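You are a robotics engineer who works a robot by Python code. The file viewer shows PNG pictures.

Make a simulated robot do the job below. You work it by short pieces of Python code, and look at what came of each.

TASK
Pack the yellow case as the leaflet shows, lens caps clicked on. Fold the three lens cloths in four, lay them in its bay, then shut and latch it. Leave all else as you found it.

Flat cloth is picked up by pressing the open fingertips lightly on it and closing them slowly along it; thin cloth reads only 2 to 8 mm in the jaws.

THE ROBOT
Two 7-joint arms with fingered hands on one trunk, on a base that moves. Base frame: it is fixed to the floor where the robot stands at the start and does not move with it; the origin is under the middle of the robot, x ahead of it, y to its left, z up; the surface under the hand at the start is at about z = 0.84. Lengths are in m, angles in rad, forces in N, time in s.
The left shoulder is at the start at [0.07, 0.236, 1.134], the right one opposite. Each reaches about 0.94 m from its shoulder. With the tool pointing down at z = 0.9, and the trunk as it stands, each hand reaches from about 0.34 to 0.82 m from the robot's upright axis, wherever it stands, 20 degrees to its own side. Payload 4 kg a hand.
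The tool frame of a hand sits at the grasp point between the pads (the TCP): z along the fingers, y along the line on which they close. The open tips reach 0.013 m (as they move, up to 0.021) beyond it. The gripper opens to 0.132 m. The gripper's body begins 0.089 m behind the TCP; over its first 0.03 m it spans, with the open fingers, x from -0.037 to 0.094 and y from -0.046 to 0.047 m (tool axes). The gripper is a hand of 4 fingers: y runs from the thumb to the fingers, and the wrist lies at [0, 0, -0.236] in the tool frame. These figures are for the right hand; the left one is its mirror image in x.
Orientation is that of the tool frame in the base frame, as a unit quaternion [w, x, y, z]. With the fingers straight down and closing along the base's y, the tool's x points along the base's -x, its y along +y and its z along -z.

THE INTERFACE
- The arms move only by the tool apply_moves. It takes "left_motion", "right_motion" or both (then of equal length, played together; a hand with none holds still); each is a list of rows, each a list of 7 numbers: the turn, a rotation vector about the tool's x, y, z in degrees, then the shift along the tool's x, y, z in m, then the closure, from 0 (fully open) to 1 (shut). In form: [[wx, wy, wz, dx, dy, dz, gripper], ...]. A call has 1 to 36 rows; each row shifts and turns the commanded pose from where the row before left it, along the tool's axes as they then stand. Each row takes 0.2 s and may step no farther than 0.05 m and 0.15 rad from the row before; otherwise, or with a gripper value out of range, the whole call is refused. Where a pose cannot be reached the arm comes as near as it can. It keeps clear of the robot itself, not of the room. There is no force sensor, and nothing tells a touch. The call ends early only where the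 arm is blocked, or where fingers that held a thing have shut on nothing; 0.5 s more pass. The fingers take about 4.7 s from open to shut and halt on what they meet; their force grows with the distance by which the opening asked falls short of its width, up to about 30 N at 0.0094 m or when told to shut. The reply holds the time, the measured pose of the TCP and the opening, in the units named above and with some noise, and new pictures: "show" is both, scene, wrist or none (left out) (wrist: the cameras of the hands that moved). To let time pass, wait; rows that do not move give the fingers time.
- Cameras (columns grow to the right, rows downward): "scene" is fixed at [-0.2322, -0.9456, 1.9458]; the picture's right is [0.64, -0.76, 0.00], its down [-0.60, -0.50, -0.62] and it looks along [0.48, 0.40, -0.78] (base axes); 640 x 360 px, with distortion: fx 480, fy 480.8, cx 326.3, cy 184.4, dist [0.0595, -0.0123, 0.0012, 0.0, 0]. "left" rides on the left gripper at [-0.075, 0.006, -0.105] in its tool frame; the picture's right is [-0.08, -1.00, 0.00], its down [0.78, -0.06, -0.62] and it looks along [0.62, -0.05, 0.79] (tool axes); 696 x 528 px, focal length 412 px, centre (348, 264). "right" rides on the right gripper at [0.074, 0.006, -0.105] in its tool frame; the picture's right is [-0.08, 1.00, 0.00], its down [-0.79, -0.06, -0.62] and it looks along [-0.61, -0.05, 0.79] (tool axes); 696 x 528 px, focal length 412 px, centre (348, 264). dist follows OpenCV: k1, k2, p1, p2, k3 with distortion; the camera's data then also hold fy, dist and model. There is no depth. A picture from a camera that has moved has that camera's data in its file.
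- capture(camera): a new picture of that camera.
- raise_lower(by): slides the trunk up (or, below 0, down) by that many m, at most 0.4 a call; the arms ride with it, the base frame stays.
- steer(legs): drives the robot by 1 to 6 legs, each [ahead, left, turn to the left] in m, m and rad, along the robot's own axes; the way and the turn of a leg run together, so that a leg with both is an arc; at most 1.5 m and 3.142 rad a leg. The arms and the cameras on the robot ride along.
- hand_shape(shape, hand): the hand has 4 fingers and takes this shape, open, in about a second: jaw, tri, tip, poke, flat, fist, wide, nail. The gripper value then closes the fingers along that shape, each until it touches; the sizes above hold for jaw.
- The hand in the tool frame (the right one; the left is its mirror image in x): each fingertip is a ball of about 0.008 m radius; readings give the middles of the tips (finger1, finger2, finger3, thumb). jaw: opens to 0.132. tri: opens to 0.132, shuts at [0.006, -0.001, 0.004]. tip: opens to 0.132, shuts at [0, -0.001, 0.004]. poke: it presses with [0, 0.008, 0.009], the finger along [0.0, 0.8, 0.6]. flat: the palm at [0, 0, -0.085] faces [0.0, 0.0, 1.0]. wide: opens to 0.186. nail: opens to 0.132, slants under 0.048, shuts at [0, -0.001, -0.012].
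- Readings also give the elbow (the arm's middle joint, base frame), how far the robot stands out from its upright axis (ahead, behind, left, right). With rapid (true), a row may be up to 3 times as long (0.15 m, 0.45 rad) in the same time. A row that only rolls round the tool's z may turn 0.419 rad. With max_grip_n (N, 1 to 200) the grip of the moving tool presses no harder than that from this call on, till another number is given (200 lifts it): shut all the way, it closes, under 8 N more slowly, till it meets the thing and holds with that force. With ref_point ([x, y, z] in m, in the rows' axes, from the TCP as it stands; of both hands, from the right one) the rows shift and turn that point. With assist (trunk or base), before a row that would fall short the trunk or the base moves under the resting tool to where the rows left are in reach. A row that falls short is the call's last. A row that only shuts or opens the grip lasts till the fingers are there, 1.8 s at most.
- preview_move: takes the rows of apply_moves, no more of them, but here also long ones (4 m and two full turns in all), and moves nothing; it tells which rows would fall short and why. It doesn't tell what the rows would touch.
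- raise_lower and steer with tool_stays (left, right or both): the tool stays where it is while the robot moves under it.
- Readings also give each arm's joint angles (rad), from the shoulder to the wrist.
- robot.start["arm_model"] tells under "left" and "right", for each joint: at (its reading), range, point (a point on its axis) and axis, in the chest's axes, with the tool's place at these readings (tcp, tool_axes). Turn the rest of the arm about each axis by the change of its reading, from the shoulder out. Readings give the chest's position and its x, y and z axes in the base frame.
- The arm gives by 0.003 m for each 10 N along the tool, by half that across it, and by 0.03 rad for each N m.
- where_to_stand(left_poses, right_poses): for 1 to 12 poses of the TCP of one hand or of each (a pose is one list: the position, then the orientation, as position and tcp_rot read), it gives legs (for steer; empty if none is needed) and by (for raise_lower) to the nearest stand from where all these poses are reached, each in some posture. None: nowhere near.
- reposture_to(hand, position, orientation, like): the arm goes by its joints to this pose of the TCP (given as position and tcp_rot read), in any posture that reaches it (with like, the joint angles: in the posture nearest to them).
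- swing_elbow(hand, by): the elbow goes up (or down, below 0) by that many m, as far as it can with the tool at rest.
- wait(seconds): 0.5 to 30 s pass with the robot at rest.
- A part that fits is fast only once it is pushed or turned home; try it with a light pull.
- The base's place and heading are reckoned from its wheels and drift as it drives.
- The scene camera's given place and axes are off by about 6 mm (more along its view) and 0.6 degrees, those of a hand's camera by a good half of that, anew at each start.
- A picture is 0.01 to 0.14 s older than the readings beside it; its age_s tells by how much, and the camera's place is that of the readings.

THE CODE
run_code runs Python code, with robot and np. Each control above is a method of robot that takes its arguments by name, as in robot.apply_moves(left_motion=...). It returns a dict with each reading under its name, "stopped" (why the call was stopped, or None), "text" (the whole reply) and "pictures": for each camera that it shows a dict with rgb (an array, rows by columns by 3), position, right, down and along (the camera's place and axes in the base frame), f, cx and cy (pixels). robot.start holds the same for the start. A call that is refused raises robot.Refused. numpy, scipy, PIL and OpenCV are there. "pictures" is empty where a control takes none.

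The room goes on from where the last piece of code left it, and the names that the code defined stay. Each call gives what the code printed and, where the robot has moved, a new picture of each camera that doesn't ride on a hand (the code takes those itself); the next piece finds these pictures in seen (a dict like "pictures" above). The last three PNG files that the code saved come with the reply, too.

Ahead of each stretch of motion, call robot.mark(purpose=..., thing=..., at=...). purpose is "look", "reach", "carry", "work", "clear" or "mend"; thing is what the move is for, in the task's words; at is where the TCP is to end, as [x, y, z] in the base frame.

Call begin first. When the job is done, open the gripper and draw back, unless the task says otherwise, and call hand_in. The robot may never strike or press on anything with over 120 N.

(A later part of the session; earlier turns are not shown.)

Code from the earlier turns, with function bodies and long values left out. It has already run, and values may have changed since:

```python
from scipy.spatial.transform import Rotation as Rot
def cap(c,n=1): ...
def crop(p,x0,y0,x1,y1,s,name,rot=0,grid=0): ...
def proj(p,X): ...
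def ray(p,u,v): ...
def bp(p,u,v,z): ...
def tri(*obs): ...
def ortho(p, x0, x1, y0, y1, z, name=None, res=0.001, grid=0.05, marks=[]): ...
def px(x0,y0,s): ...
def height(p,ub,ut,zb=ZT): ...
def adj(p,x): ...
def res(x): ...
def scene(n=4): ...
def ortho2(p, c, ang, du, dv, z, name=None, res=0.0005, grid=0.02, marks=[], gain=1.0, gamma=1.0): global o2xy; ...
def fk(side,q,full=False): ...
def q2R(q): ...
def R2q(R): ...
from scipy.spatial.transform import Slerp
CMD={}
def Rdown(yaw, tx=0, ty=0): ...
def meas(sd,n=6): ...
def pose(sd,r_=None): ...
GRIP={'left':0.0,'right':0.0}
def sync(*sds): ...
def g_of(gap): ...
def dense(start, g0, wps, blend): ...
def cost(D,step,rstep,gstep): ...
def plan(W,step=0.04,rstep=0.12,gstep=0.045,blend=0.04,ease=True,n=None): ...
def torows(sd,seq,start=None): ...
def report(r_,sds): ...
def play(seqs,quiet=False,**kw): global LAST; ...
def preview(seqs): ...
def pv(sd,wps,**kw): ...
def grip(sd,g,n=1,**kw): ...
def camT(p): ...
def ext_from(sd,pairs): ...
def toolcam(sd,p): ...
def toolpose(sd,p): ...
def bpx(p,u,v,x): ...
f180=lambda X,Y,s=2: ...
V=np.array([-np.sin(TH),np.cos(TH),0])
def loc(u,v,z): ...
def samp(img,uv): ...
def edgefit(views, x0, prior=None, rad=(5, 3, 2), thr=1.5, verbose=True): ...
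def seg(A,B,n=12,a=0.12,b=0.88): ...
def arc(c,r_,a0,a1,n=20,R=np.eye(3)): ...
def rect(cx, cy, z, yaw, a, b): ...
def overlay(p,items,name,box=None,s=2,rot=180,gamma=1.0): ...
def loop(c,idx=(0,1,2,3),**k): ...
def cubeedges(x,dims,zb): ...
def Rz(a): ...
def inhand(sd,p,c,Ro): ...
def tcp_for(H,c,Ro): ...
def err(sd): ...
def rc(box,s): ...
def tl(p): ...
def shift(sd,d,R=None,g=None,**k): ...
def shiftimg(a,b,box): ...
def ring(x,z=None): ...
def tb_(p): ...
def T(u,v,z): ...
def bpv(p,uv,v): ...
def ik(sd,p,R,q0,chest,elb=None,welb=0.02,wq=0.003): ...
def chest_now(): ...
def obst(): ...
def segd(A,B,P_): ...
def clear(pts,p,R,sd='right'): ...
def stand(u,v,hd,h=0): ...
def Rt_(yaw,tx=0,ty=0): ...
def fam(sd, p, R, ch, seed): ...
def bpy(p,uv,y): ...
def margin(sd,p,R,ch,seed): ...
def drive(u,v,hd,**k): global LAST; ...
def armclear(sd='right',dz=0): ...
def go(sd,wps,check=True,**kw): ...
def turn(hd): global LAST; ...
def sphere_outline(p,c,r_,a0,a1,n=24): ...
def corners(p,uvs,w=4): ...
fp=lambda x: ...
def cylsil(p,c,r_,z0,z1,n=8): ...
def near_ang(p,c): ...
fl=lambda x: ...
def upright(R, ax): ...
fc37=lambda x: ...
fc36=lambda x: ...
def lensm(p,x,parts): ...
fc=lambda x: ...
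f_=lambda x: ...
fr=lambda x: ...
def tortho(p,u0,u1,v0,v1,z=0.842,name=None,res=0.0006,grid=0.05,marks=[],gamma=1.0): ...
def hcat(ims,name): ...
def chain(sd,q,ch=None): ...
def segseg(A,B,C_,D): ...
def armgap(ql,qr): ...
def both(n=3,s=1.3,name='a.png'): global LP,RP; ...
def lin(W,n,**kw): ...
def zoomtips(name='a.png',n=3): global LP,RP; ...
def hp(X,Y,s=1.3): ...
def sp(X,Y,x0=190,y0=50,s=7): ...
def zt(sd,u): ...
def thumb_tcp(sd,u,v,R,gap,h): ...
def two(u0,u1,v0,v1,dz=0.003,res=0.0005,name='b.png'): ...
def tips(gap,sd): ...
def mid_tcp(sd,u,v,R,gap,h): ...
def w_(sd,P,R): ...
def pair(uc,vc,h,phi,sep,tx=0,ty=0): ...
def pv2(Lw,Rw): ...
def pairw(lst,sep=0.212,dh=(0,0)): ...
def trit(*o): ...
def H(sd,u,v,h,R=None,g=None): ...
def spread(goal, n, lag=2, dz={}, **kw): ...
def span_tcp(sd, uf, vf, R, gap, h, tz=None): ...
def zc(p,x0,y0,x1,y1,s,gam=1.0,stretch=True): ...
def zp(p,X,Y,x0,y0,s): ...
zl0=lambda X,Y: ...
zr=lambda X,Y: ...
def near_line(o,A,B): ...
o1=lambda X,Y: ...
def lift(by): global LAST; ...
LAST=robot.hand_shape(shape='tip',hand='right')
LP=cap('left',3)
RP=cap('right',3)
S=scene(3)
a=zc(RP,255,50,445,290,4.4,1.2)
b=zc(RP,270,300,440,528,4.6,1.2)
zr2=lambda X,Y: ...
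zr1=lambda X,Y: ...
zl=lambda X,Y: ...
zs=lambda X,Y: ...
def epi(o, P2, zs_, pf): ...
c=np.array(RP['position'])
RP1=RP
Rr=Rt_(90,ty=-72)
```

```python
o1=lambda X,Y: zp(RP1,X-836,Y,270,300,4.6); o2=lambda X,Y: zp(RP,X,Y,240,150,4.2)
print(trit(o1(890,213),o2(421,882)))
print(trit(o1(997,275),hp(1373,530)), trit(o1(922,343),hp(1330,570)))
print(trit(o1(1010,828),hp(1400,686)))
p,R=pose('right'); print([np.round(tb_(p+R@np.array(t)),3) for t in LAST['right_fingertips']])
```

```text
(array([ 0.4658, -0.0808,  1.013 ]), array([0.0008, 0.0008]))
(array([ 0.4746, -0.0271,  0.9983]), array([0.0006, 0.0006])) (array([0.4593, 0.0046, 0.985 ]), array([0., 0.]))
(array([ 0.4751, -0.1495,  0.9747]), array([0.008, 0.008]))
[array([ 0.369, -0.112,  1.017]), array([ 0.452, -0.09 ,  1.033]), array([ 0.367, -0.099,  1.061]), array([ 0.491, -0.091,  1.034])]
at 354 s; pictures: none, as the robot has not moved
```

```python
go('right',[(T(0.470,-0.057,1.028),None,g_of(0.015))],step=0.015)
robot.mark(purpose='work',thing='white lens cloth',at=[float(x) for x in CMD['right'][0]])
lin({'right':(None,None,1.0)},1,max_grip_n=10)
print(LAST['right_fingertips'])
both(1,1.3,'a.png')
```

```text
right at [ 0.4174 -0.2226  1.0284] err mm [-0.2  0.5  0.4] rot err deg [0.07 0.12 0.19] gap 0.0148 q [1.662, 1.073, -2.049, 2.164, -0.035, 0.281, -0.298]
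t 355.4 chest [-0.0363, -0.1032, 1.2329] stopped: None
right at [ 0.4174 -0.2226  1.0284] err mm [-0.2  0.5  0.4] rot err deg [0.07 0.12 0.19] gap 0.0 q [1.662, 1.073, -2.049, 2.164, -0.035, 0.281, -0.3]
t 356.9 chest [-0.0362, -0.1031, 1.2329] stopped: None
[[0.0231, 0.103, -0.012], [0.0, 0.0086, 0.0068], [-0.0231, 0.0984, -0.0075], [0.0003, -0.0082, 0.0064]]
at 357 s; pictures: scene, a.png
```

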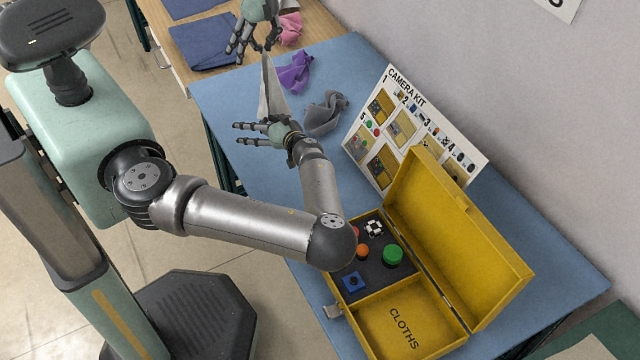

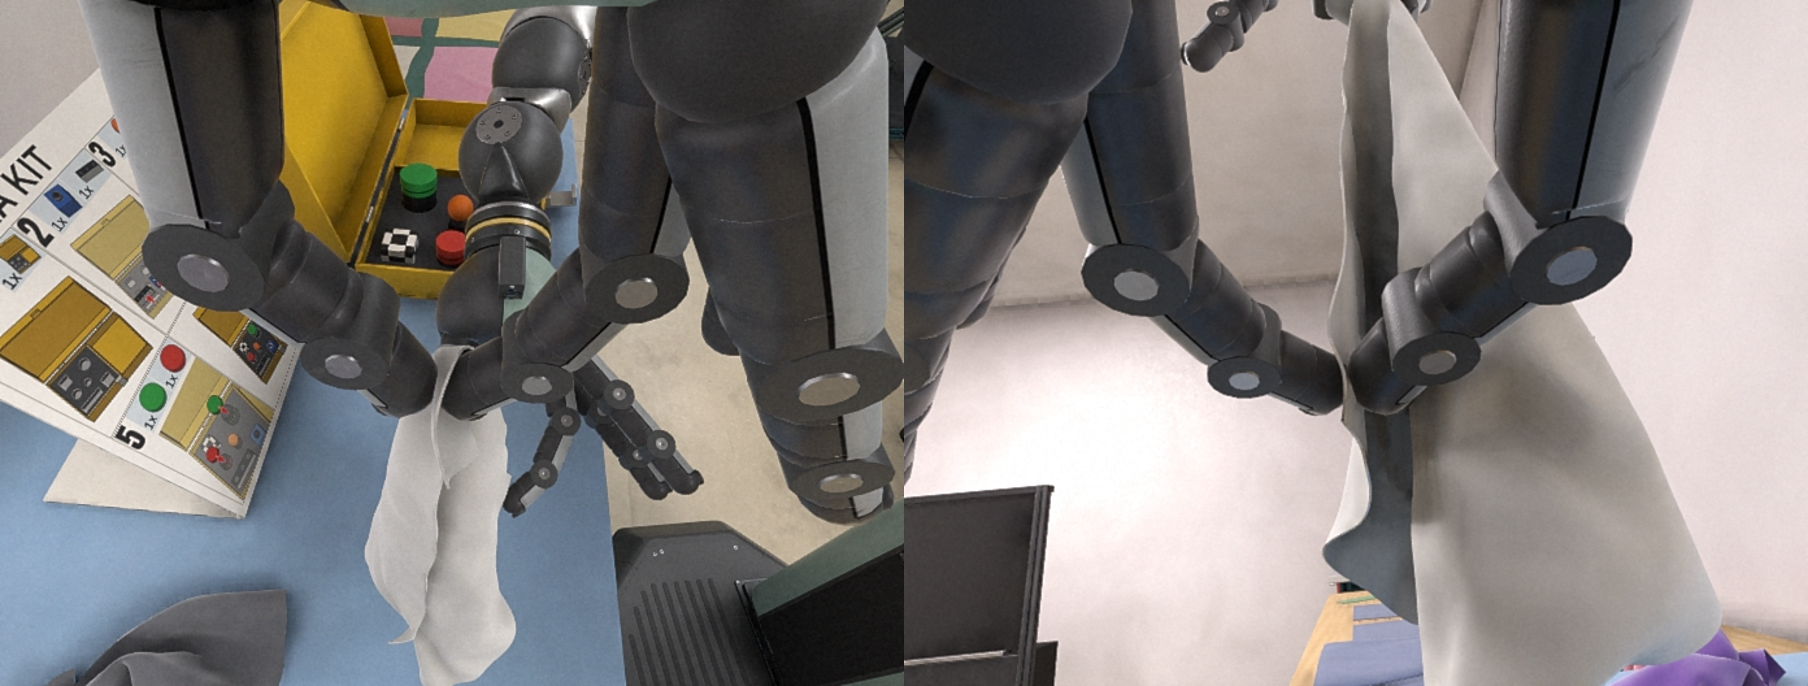

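```python
TIP=np.array([0,0,0.006])
def tipP(sd): return CMD[sd][0]+CMD[sd][1]@TIP
def swing(c1,e1,sep1,RL1,RR1,N=6):
    a,b=tipP('left'),tipP('right'); c0=(a+b)/2; d0=a-b; s0=np.linalg.norm(d0); e0=d0/s0
    om=np.arccos(np.clip(e0@e1,-1,1)); Lw=[];Rw=[]
    sl=Slerp([0,1],Rot.from_matrix([CMD['left'][1],RL1])); sr=Slerp([0,1],Rot.from_matrix([CMD['right'][1],RR1]))
    for k in range(1,N+1):
        t=k/N; e=(np.sin((1-t)*om)*e0+np.sin(t*om)*e1)/np.sin(om) if om>1e-3 else e1
        c=c0+(c1-c0)*t; s_=s0+(sep1-s0)*t; A=sl(t).as_matrix(); B=sr(t).as_matrix()
        Lw.append((c+e*s_/2-A@TIP,A,None)); Rw.append((c-e*s_/2-B@TIP,B,None))
    return Lw,Rw
print(np.linalg.norm(tipP('left')-tipP('right')))
Lw,Rw=swing(T(0.50,-0.05,1.13),V,0.195,Rt_(90),Rt_(90))
robot.mark(purpose='work',thing='white lens cloth',at=[float(x) for x in Rw[-1][0]])
go(None,(Lw,Rw),step=0.03,blend=0.01)
both(1,1.3,'a.png')
S=scene(1); crop(S,200,20,400,200,5,'s.png')
```

```text
0.19226716374523373
left at [ 0.4832 -0.136   1.1372] err mm [-0.1  0.5  1.2] rot err deg [-0.01  0.41 -0.1 ] gap 0.0 q [2.482, 0.234, -2.208, 1.7, -1.079, 0.824, -0.335]
right at [ 0.4128 -0.3168  1.1374] err mm [-0.   1.5  1.4] rot err deg [ 0.   -0.    0.15] gap 0.0 q [2.438, 0.398, -2.063, 1.831, -1.264, 0.728, -0.066]
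t 360.8 chest [-0.0357, -0.1017, 1.233] stopped: None
at 362 s; pictures: scene, a.png, s.png
```

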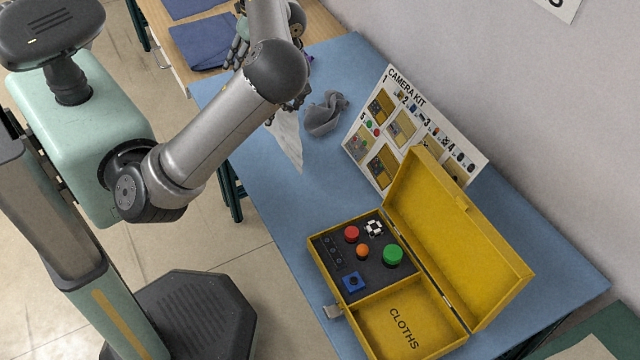

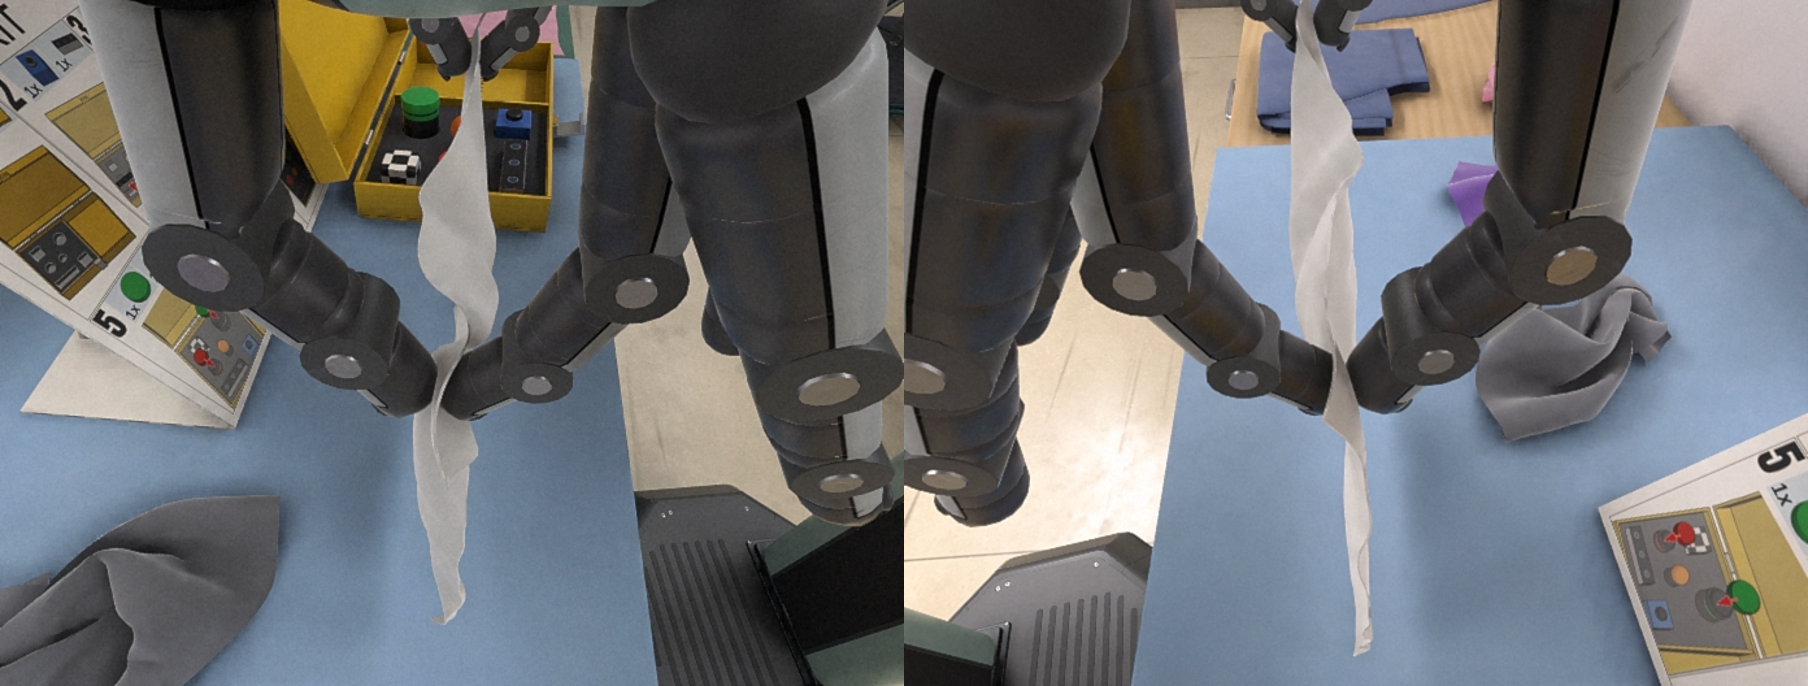

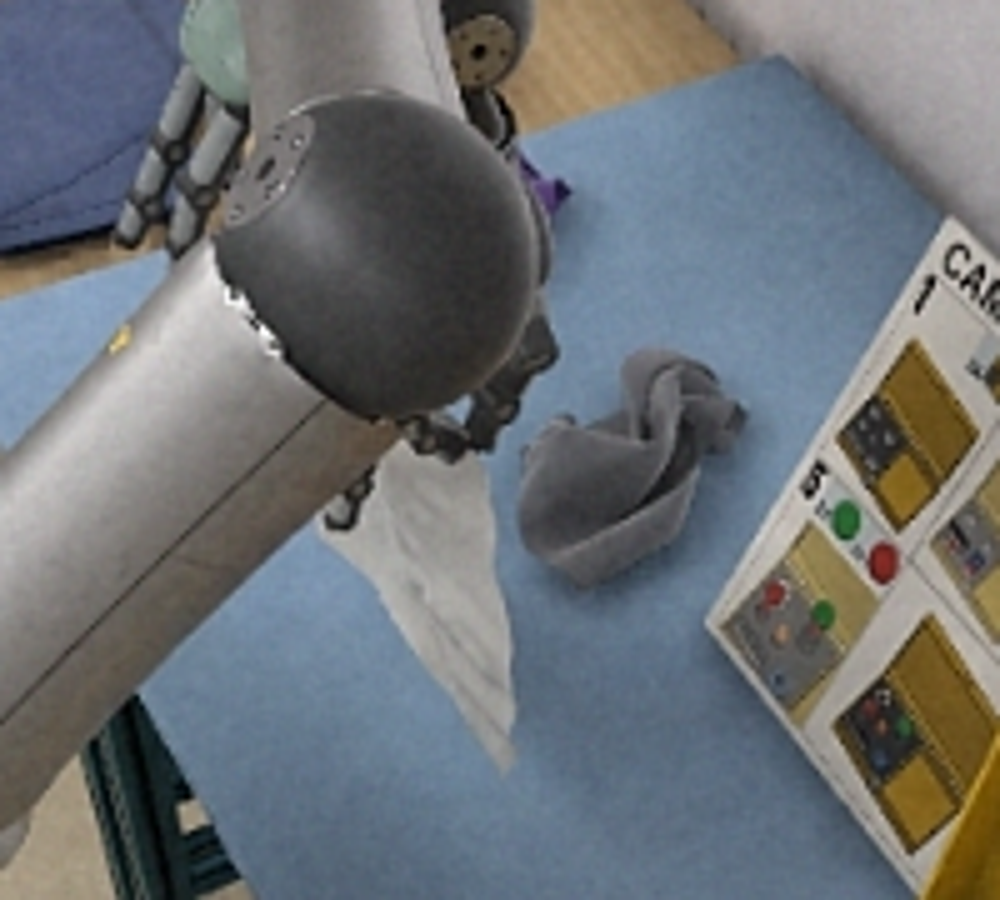

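```python
qL0=np.array(LAST['left_joint angles']); qR0=np.array(LAST['right_joint angles'])
def chk(ch,lst):
    out=[]
    for it in lst:
        (pl,Rl_),(pr,Rr_)=pair(*it)
        a=margin('left',pl,Rl_,ch,qL0); b=margin('right',pr,Rr_,ch,qR0)
        out.append('%.2f/%.2f'%(a[0],b[0]))
    return out
for u0 in [-0.06,-0.12,-0.18]:
  for v0,hd in [(-0.11,8.8),(-0.13,0)]:
    ch=stand(u0,v0,hd,0.1)
    print(u0,v0,hd,'fold1',chk(ch,[(0.46,-0.04,0.24,90,0.2),(0.46,-0.21,0.10,90,0.2),(0.46,-0.08,0.022,90,0.2,-30)]),
      'G3',chk(ch,[(0.33,-0.13,0.0,0,0.1,45),(0.35,-0.13,0.02,0,0.1,25),(0.45,-0.13,0.26,0,0.1,10)]))
  for v0,hd in [(-0.55,0),(-0.45,-10)]:
    ch=stand(u0,v0,hd,0.1)
    print('   bay',v0,hd,chk(ch,[(0.47,-0.68,0.26,0,0.1,10),(0.60,-0.68,0.11,0,0.1,10),(0.50,-0.68,0.03,0,0.1,35)]))
```

```text
-0.06 -0.11 8.8 fold1 ['0.50/0.27', '0.11/0.34', '0.40/-0.52'] G3 ['-0.12/-0.15', '0.30/0.09', '0.40/0.37']
-0.06 -0.13 0 fold1 ['0.40/-0.01', '0.33/0.36', '0.40/-0.97'] G3 ['-0.12/-0.12', '0.24/0.23', '0.43/0.40']
   bay -0.55 0 ['0.30/0.34', '0.11/0.38', '0.25/0.41']
   bay -0.45 -10 ['0.22/0.34', '0.05/0.39', '0.16/0.40']
-0.12 -0.11 8.8 fold1 ['0.46/-0.08', '0.06/0.30', '0.56/-0.99'] G3 ['0.11/-0.00', '0.38/0.24', '0.34/0.34']
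-0.12 -0.13 0 fold1 ['0.41/-0.34', '0.31/0.27', '0.54/-1.40'] G3 ['0.06/0.07', '0.38/0.39', '0.40/0.40']
   bay -0.55 0 ['0.21/0.32', '-0.27/0.36', '0.31/0.40']
   bay -0.45 -10 ['0.15/0.33', '-0.43/0.21', '0.22/0.44']
-0.18 -0.11 8.8 fold1 ['0.40/-0.48', '-0.05/0.09', '0.58/-1.41'] G3 ['0.28/0.14', '0.40/0.38', '0.21/0.31']
-0.18 -0.13 0 fold1 ['0.36/-0.79', '0.25/-0.35', '0.67/-1.79'] G3 ['0.24/0.24', '0.41/0.40', '0.36/0.36']
   bay -0.55 0 ['0.07/0.30', '-0.89/-0.05', '0.33/0.40']
   bay -0.45 -10 ['0.01/0.29', '-0.96/-0.55', '0.26/0.54']
at 362 s; pictures: none, as the robot has not moved
```

```python
TZ={'left':0.8380,'right':0.8440}
def pairt(uc,vc,h,phi,sep,tx=0,g=None):
    # h: height of the fingertip middles over the table
    a=np.radians(phi); e=np.array([-np.sin(a),np.cos(a)])*sep/2; R=Rt_(90+phi,tx=tx)
    return ((T(uc+e[0],vc+e[1],TZ['left']+h)-R@TIP,R,g),(T(uc-e[0],vc-e[1],TZ['right']+h)-R@TIP,R,g))
def pts(lst):
    W=[pairt(*it) for it in lst]; return [w[0] for w in W],[w[1] for w in W]
sep=0.201; uc=0.454
path=[(0.485,-0.04,0.28,30,0.198),(0.465,-0.03,0.27,60,0.2),(uc,-0.02,0.255,90,sep),(uc,-0.035,0.225,90,sep),(uc,-0.11,0.165,90,sep),(uc,-0.205,0.105,90,sep),(uc,-0.250,0.085,90,sep)]
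W=pts(path)
print(str(pv2(*pts(path+[(uc,-0.19,0.105,90,sep,-8),(uc,-0.07,0.015,90,sep,-18)])))[:300])
robot.mark(purpose='work',thing='white lens cloth',at=[float(x) for x in W[1][-1][0]])
go(None,W,step=0.024,rstep=0.11,blend=0.025)
both(2,1.3,'a.png')
two(0.28,0.64,-0.30,0.02,res=0.0004,dz=0.002)
```

```text
every row is in reach
left fingertips at the last pose, as now bent (base frame): [[0.253, -0.261, 0.887], [0.302, -0.201, 0.855], [0.299, -0.271, 0.88], [0.307, -0.186, 0.852]]
right fingertips at the last pose, as now bent (base frame): [[0.485, -0.344, 0.888], [0.488, -0.273, 0.861], [0.44, -0.33
left at [ 0.2392 -0.3614  0.931 ] err mm [ 0.  -0.5  2. ] rot err deg [-0.38 -0.16  0.12] gap 0.0 q [1.967, -0.386, -1.834, 1.644, -1.121, 0.33, 1.902]
right at [ 0.4249 -0.433   0.9358] err mm [-1.7  0.6  0.8] rot err deg [-0.15 -0.2   0.12] gap 0.0 q [2.032, 0.641, -2.183, 1.838, -1.168, 0.267, -1.847]
t 368.9 chest [-0.036, -0.1035, 1.2339] stopped: None
at 369 s; pictures: scene, a.png, b.png
```

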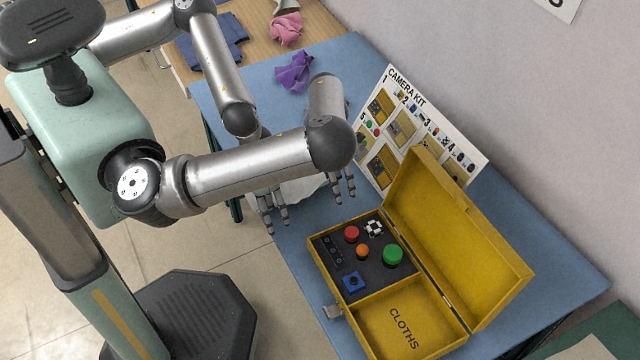

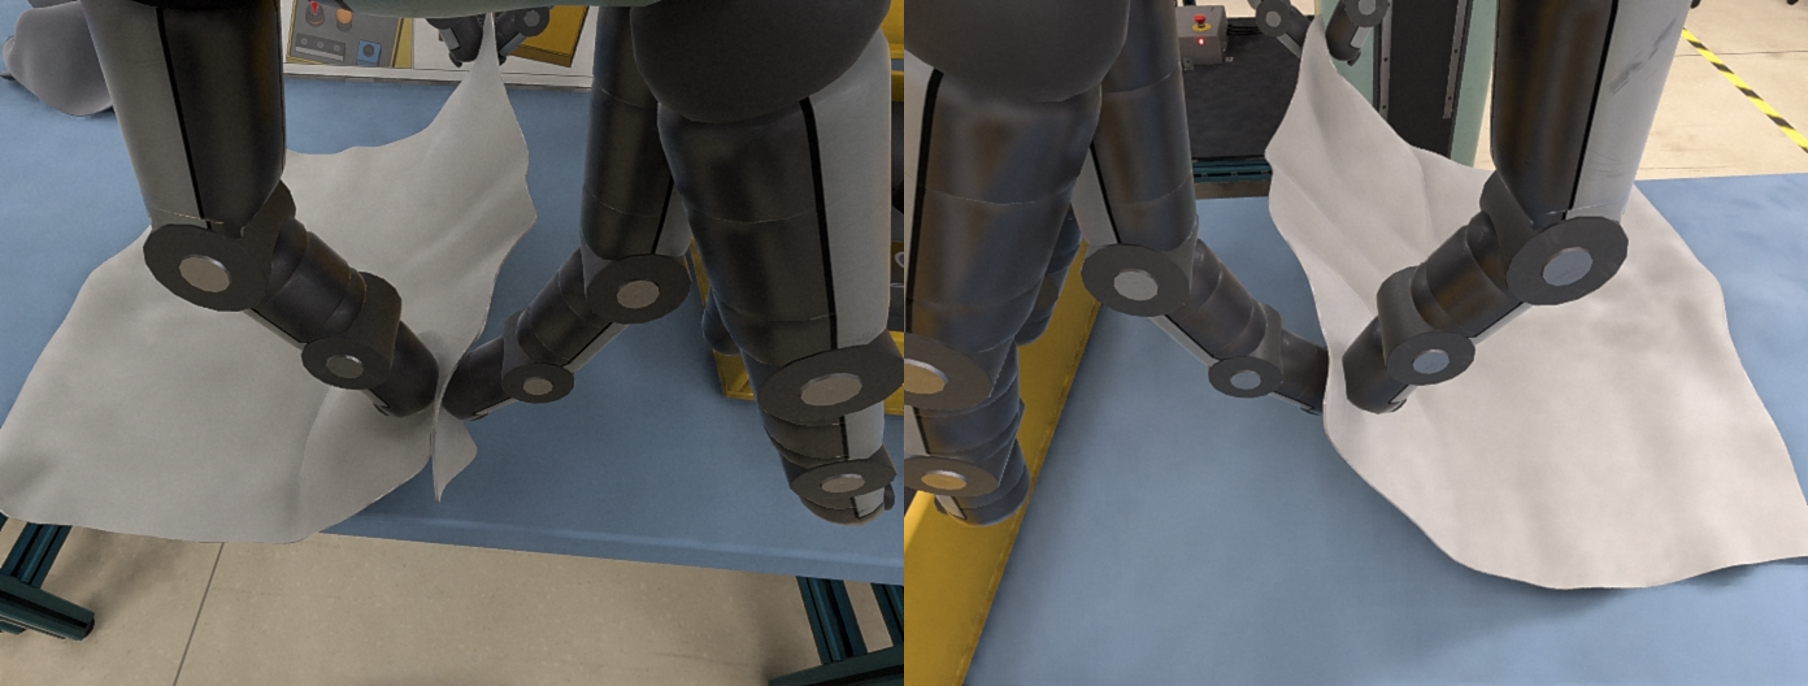

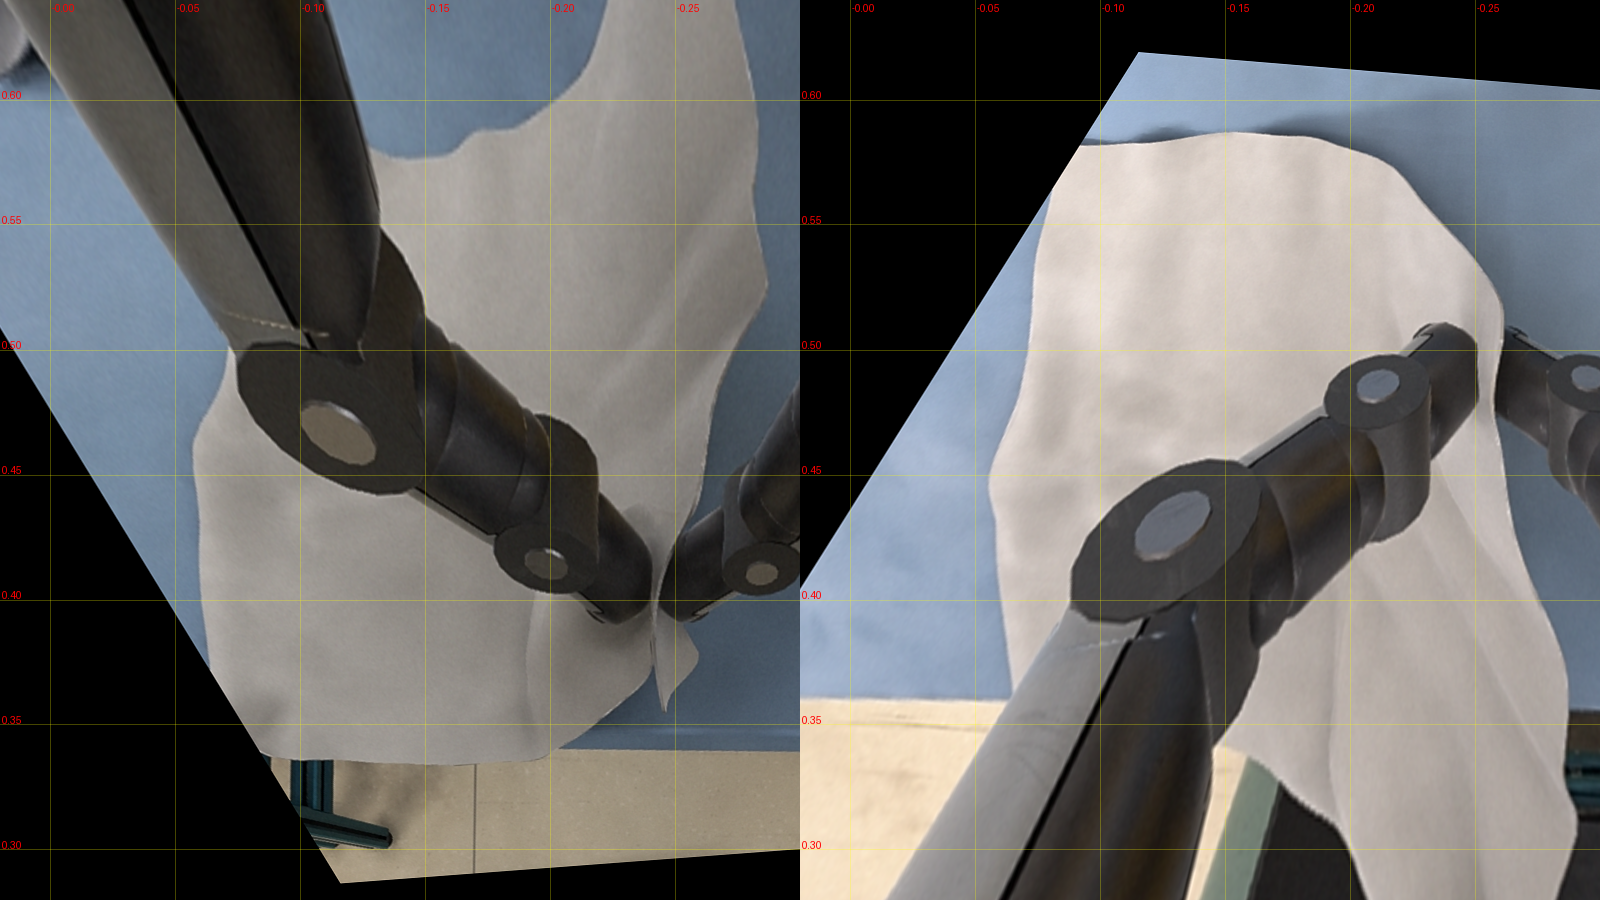

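```python
path=[(0.456,-0.254,0.066,89,sep),(0.459,-0.215,0.094,88,sep,-4),(0.463,-0.165,0.092,87,sep,-10),(0.465,-0.120,0.060,86,sep,-16),(0.466,-0.096,0.022,85,sep,-20)]
W=pts(path)
robot.mark(purpose='work',thing='white lens cloth',at=[float(x) for x in W[1][-1][0]])
go(None,W,step=0.02,blend=0.02)
both(2,1.3,'a.png')
two(0.28,0.64,-0.28,0.0,res=0.0004,dz=0.003)
```

```text
left at [ 0.3106 -0.2128  0.8666] err mm [ 0.1 -1.   1. ] rot err deg [-0.13 -0.01 -0.25] gap 0.0 q [1.703, 0.367, -1.969, 2.117, -0.859, -0.035, 1.456]
right at [ 0.4901 -0.3014  0.8719] err mm [-0.7 -0.8  0.3] rot err deg [-0.2  -0.42  0.16] gap 0.0 q [1.819, -0.124, -2.302, 1.21, -1.311, 0.48, -1.676]
t 372.5 chest [-0.0349, -0.1015, 1.233] stopped: None
at 373 s; pictures: scene, a.png, b.png
```

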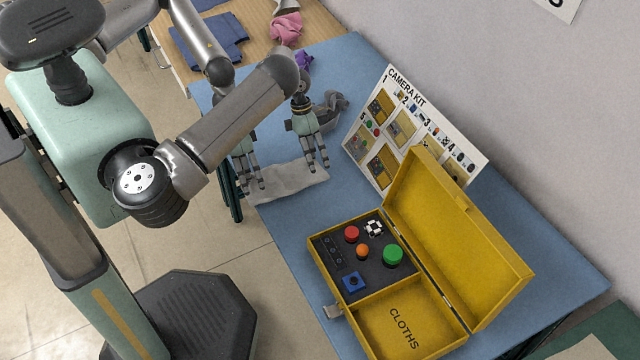

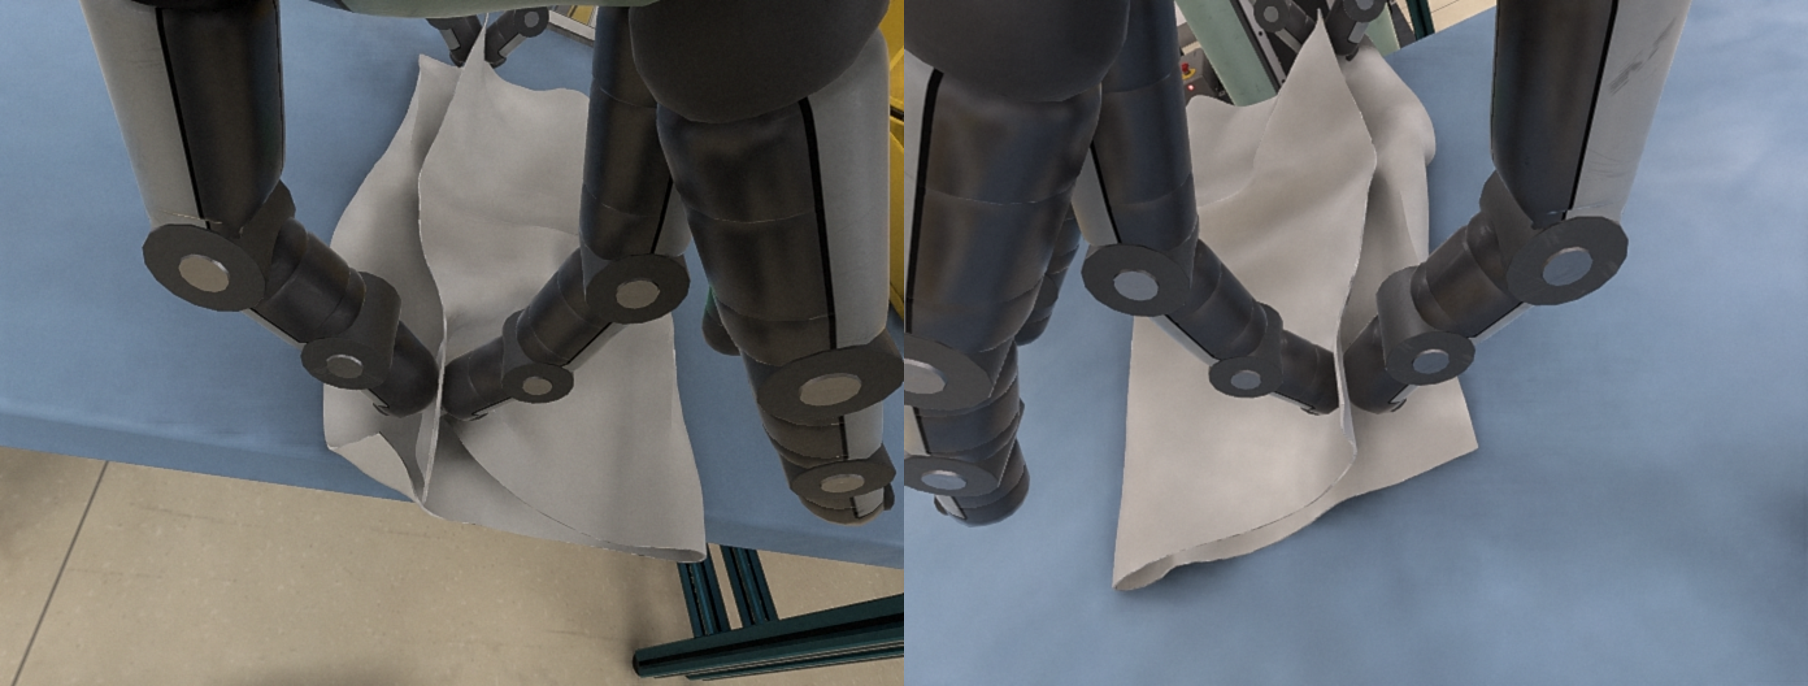

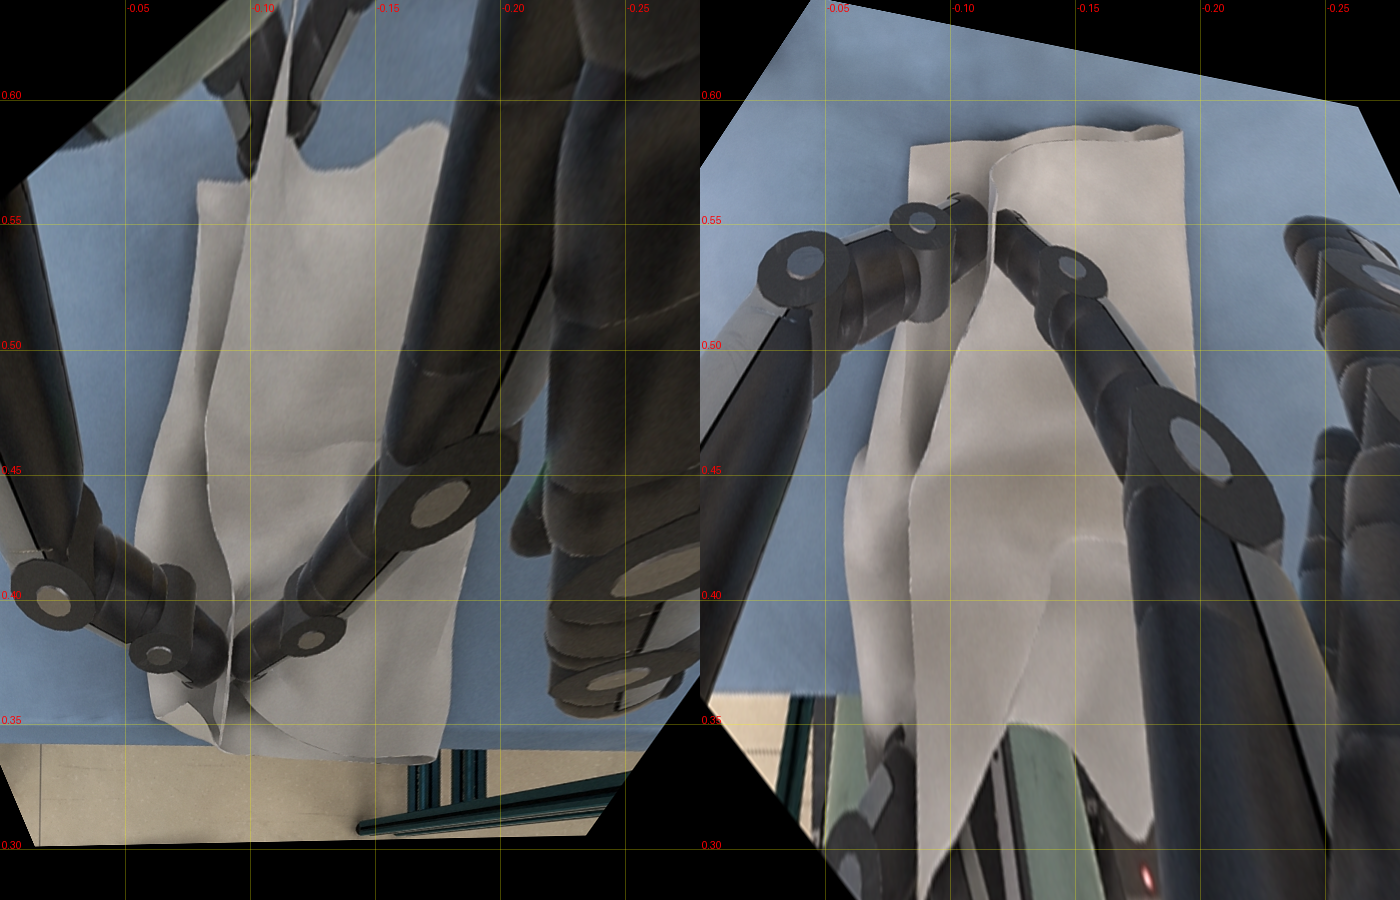

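```python
g1=g_of(0.014)
W=pts([(0.466,-0.097,0.016,85,sep,-18)])
go(None,W,quiet=True)
robot.mark(purpose='clear',thing='white lens cloth',at=[float(x) for x in T(0.56,-0.05,0.90)])
W=pts([(0.466,-0.090,0.017,85,sep,-10,g1),(0.467,-0.070,0.016,85,sep,-3,g1),(0.468,-0.048,0.016,85,sep,0,g1),(0.468,-0.04,0.06,85,sep,0,g_of(0.02))])
go(None,W,step=0.009,gstep=0.03,blend=0.006)
both(2,1.3,'a.png')
two(0.28,0.64,-0.24,0.02,res=0.0004,dz=0.003)
```

```text
left at [ 0.3318 -0.1635  0.9048] err mm [ 0.1 -1.3  0.8] rot err deg [-0.22  0.05  0.04] gap 0.0183 q [1.899, 0.206, -1.955, 2.131, -1.134, 0.108, 1.648]
right at [ 0.5112 -0.2506  0.9107] err mm [-0.8  0.3  0.7] rot err deg [-0.08 -0.33  0.15] gap 0.0203 q [1.88, 0.113, -2.096, 1.433, -1.126, 0.37, -1.578]
t 377.4 chest [-0.0351, -0.1018, 1.2331] stopped: None
at 377 s; pictures: scene, a.png, b.png
```

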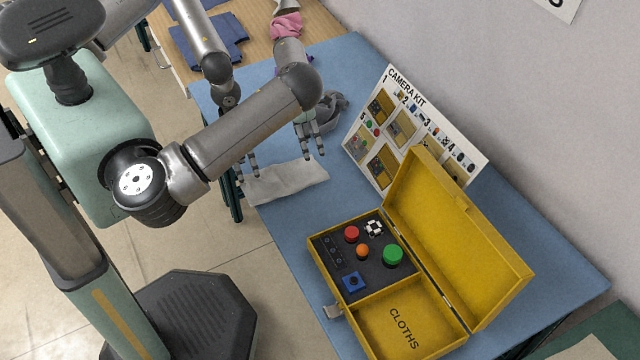

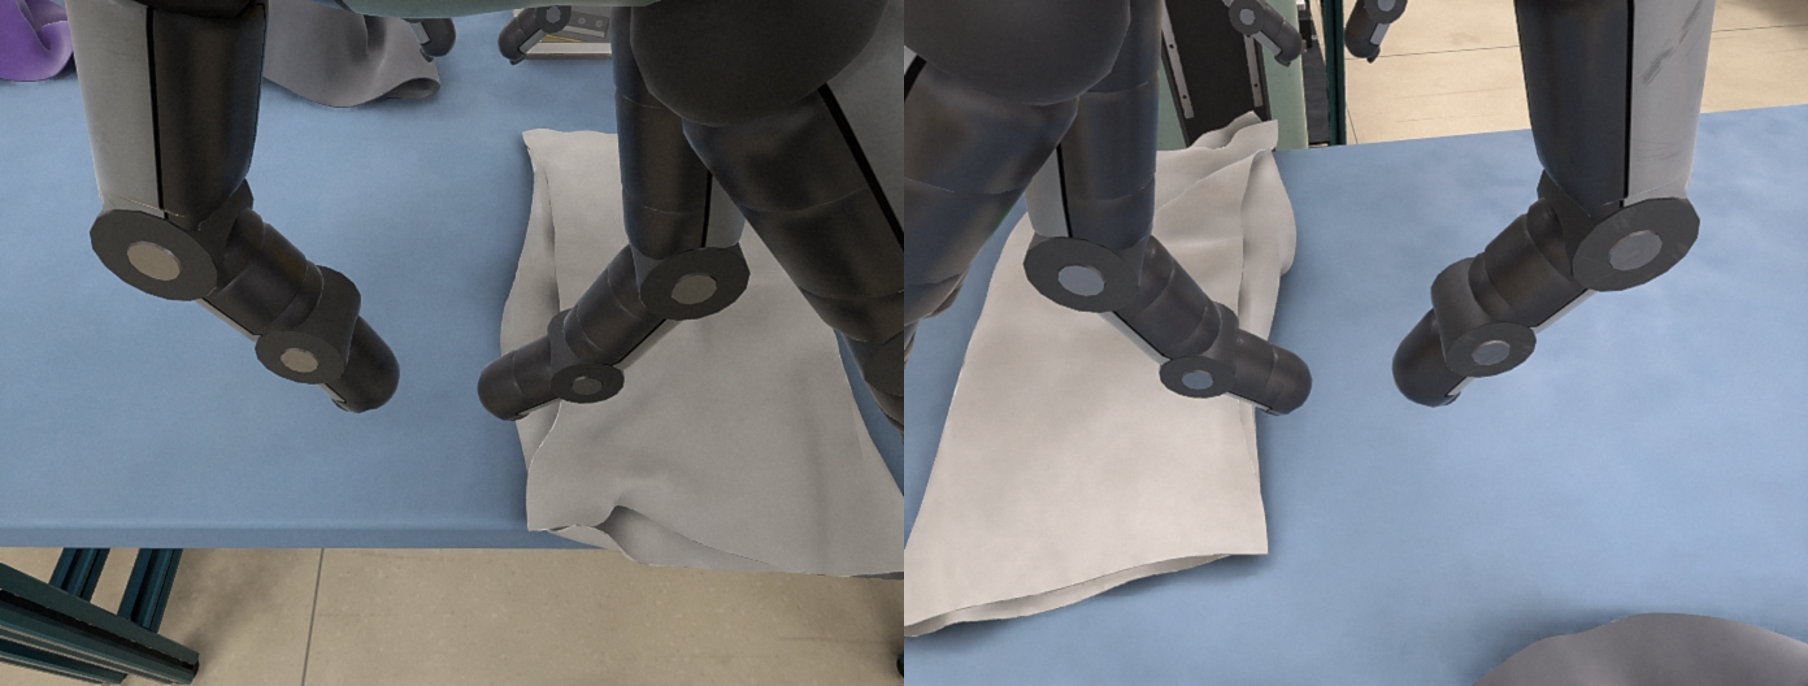

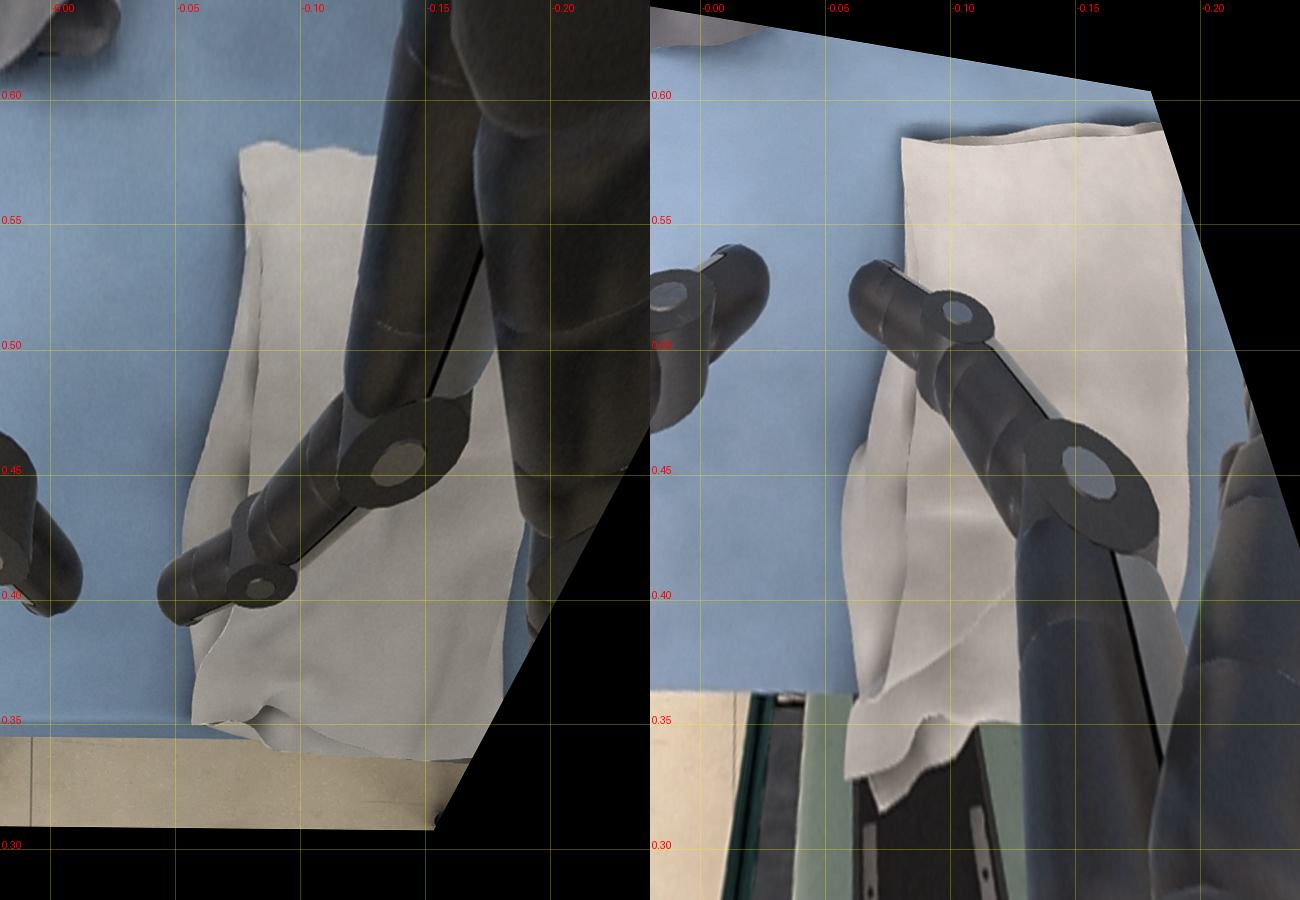

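```python
def duo(uc,vc,h,sep,tx,ty=7,g=None,phi=0):
    a=np.radians(phi); e=np.array([-np.sin(a),np.cos(a)])*sep/2
    RL_=Rt_(90+phi,tx=tx,ty=ty); RR_=Rt_(90+phi,tx=tx,ty=-ty)
    return ((T(uc+e[0],vc+e[1],TZ['left']+h),RL_,g),(T(uc-e[0],vc-e[1],TZ['right']+h),RR_,g))
def duos(lst):
    W=[duo(*it) for it in lst]; return [w[0] for w in W],[w[1] for w in W]
robot.mark(purpose='reach',thing='white lens cloth',at=[float(x) for x in T(0.34,-0.16,0.85)])
W=duos([(0.47,-0.05,0.085,0.19,0,0,None,60),(0.475,-0.09,0.09,0.16,10,4,None,30),(0.48,-0.105,0.085,0.125,20,7,None,8.8)])
go(None,W,step=0.035,rstep=0.12)
for sd in ['left','right']:
    LAST=robot.hand_shape(shape='jaw',hand=sd); GRIP[sd]=0.0
drive(-0.135,-0.12,0)
both(2,1.3,'a.png')
two(0.26,0.62,-0.26,0.02,res=0.0004,dz=0.004)
```

```text
left at [ 0.4234 -0.211   0.9243] err mm [ 0.4 -0.6  1.3] rot err deg [ 0.19  0.07 -0.01] gap 0.0183 q [2.03, 0.162, -2.098, 2.098, -0.956, -0.194, 0.3]
right at [ 0.3945 -0.3327  0.9303] err mm [-1.6 -0.2  1.3] rot err deg [ 0.07 -0.06  0.25] gap 0.0203 q [1.874, 0.709, -1.95, 2.293, -1.152, -0.293, -0.035]
t 381.1 chest [-0.036, -0.1026, 1.2328] stopped: None
leg [-0.1372 -0.0017] -0.15300980142279788 now [-0.1423 -0.1217  0.    ] -0.22862153789278744 None
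left [ 0.3371 -0.1294  0.9239] [2.03, 0.162, -2.098, 2.098, -0.955, -0.195, 0.3]
right [ 0.3356 -0.2544  0.9305] [1.874, 0.709, -1.95, 2.292, -1.152, -0.293, -0.037]
at 385 s; pictures: scene, a.png, b.png
```

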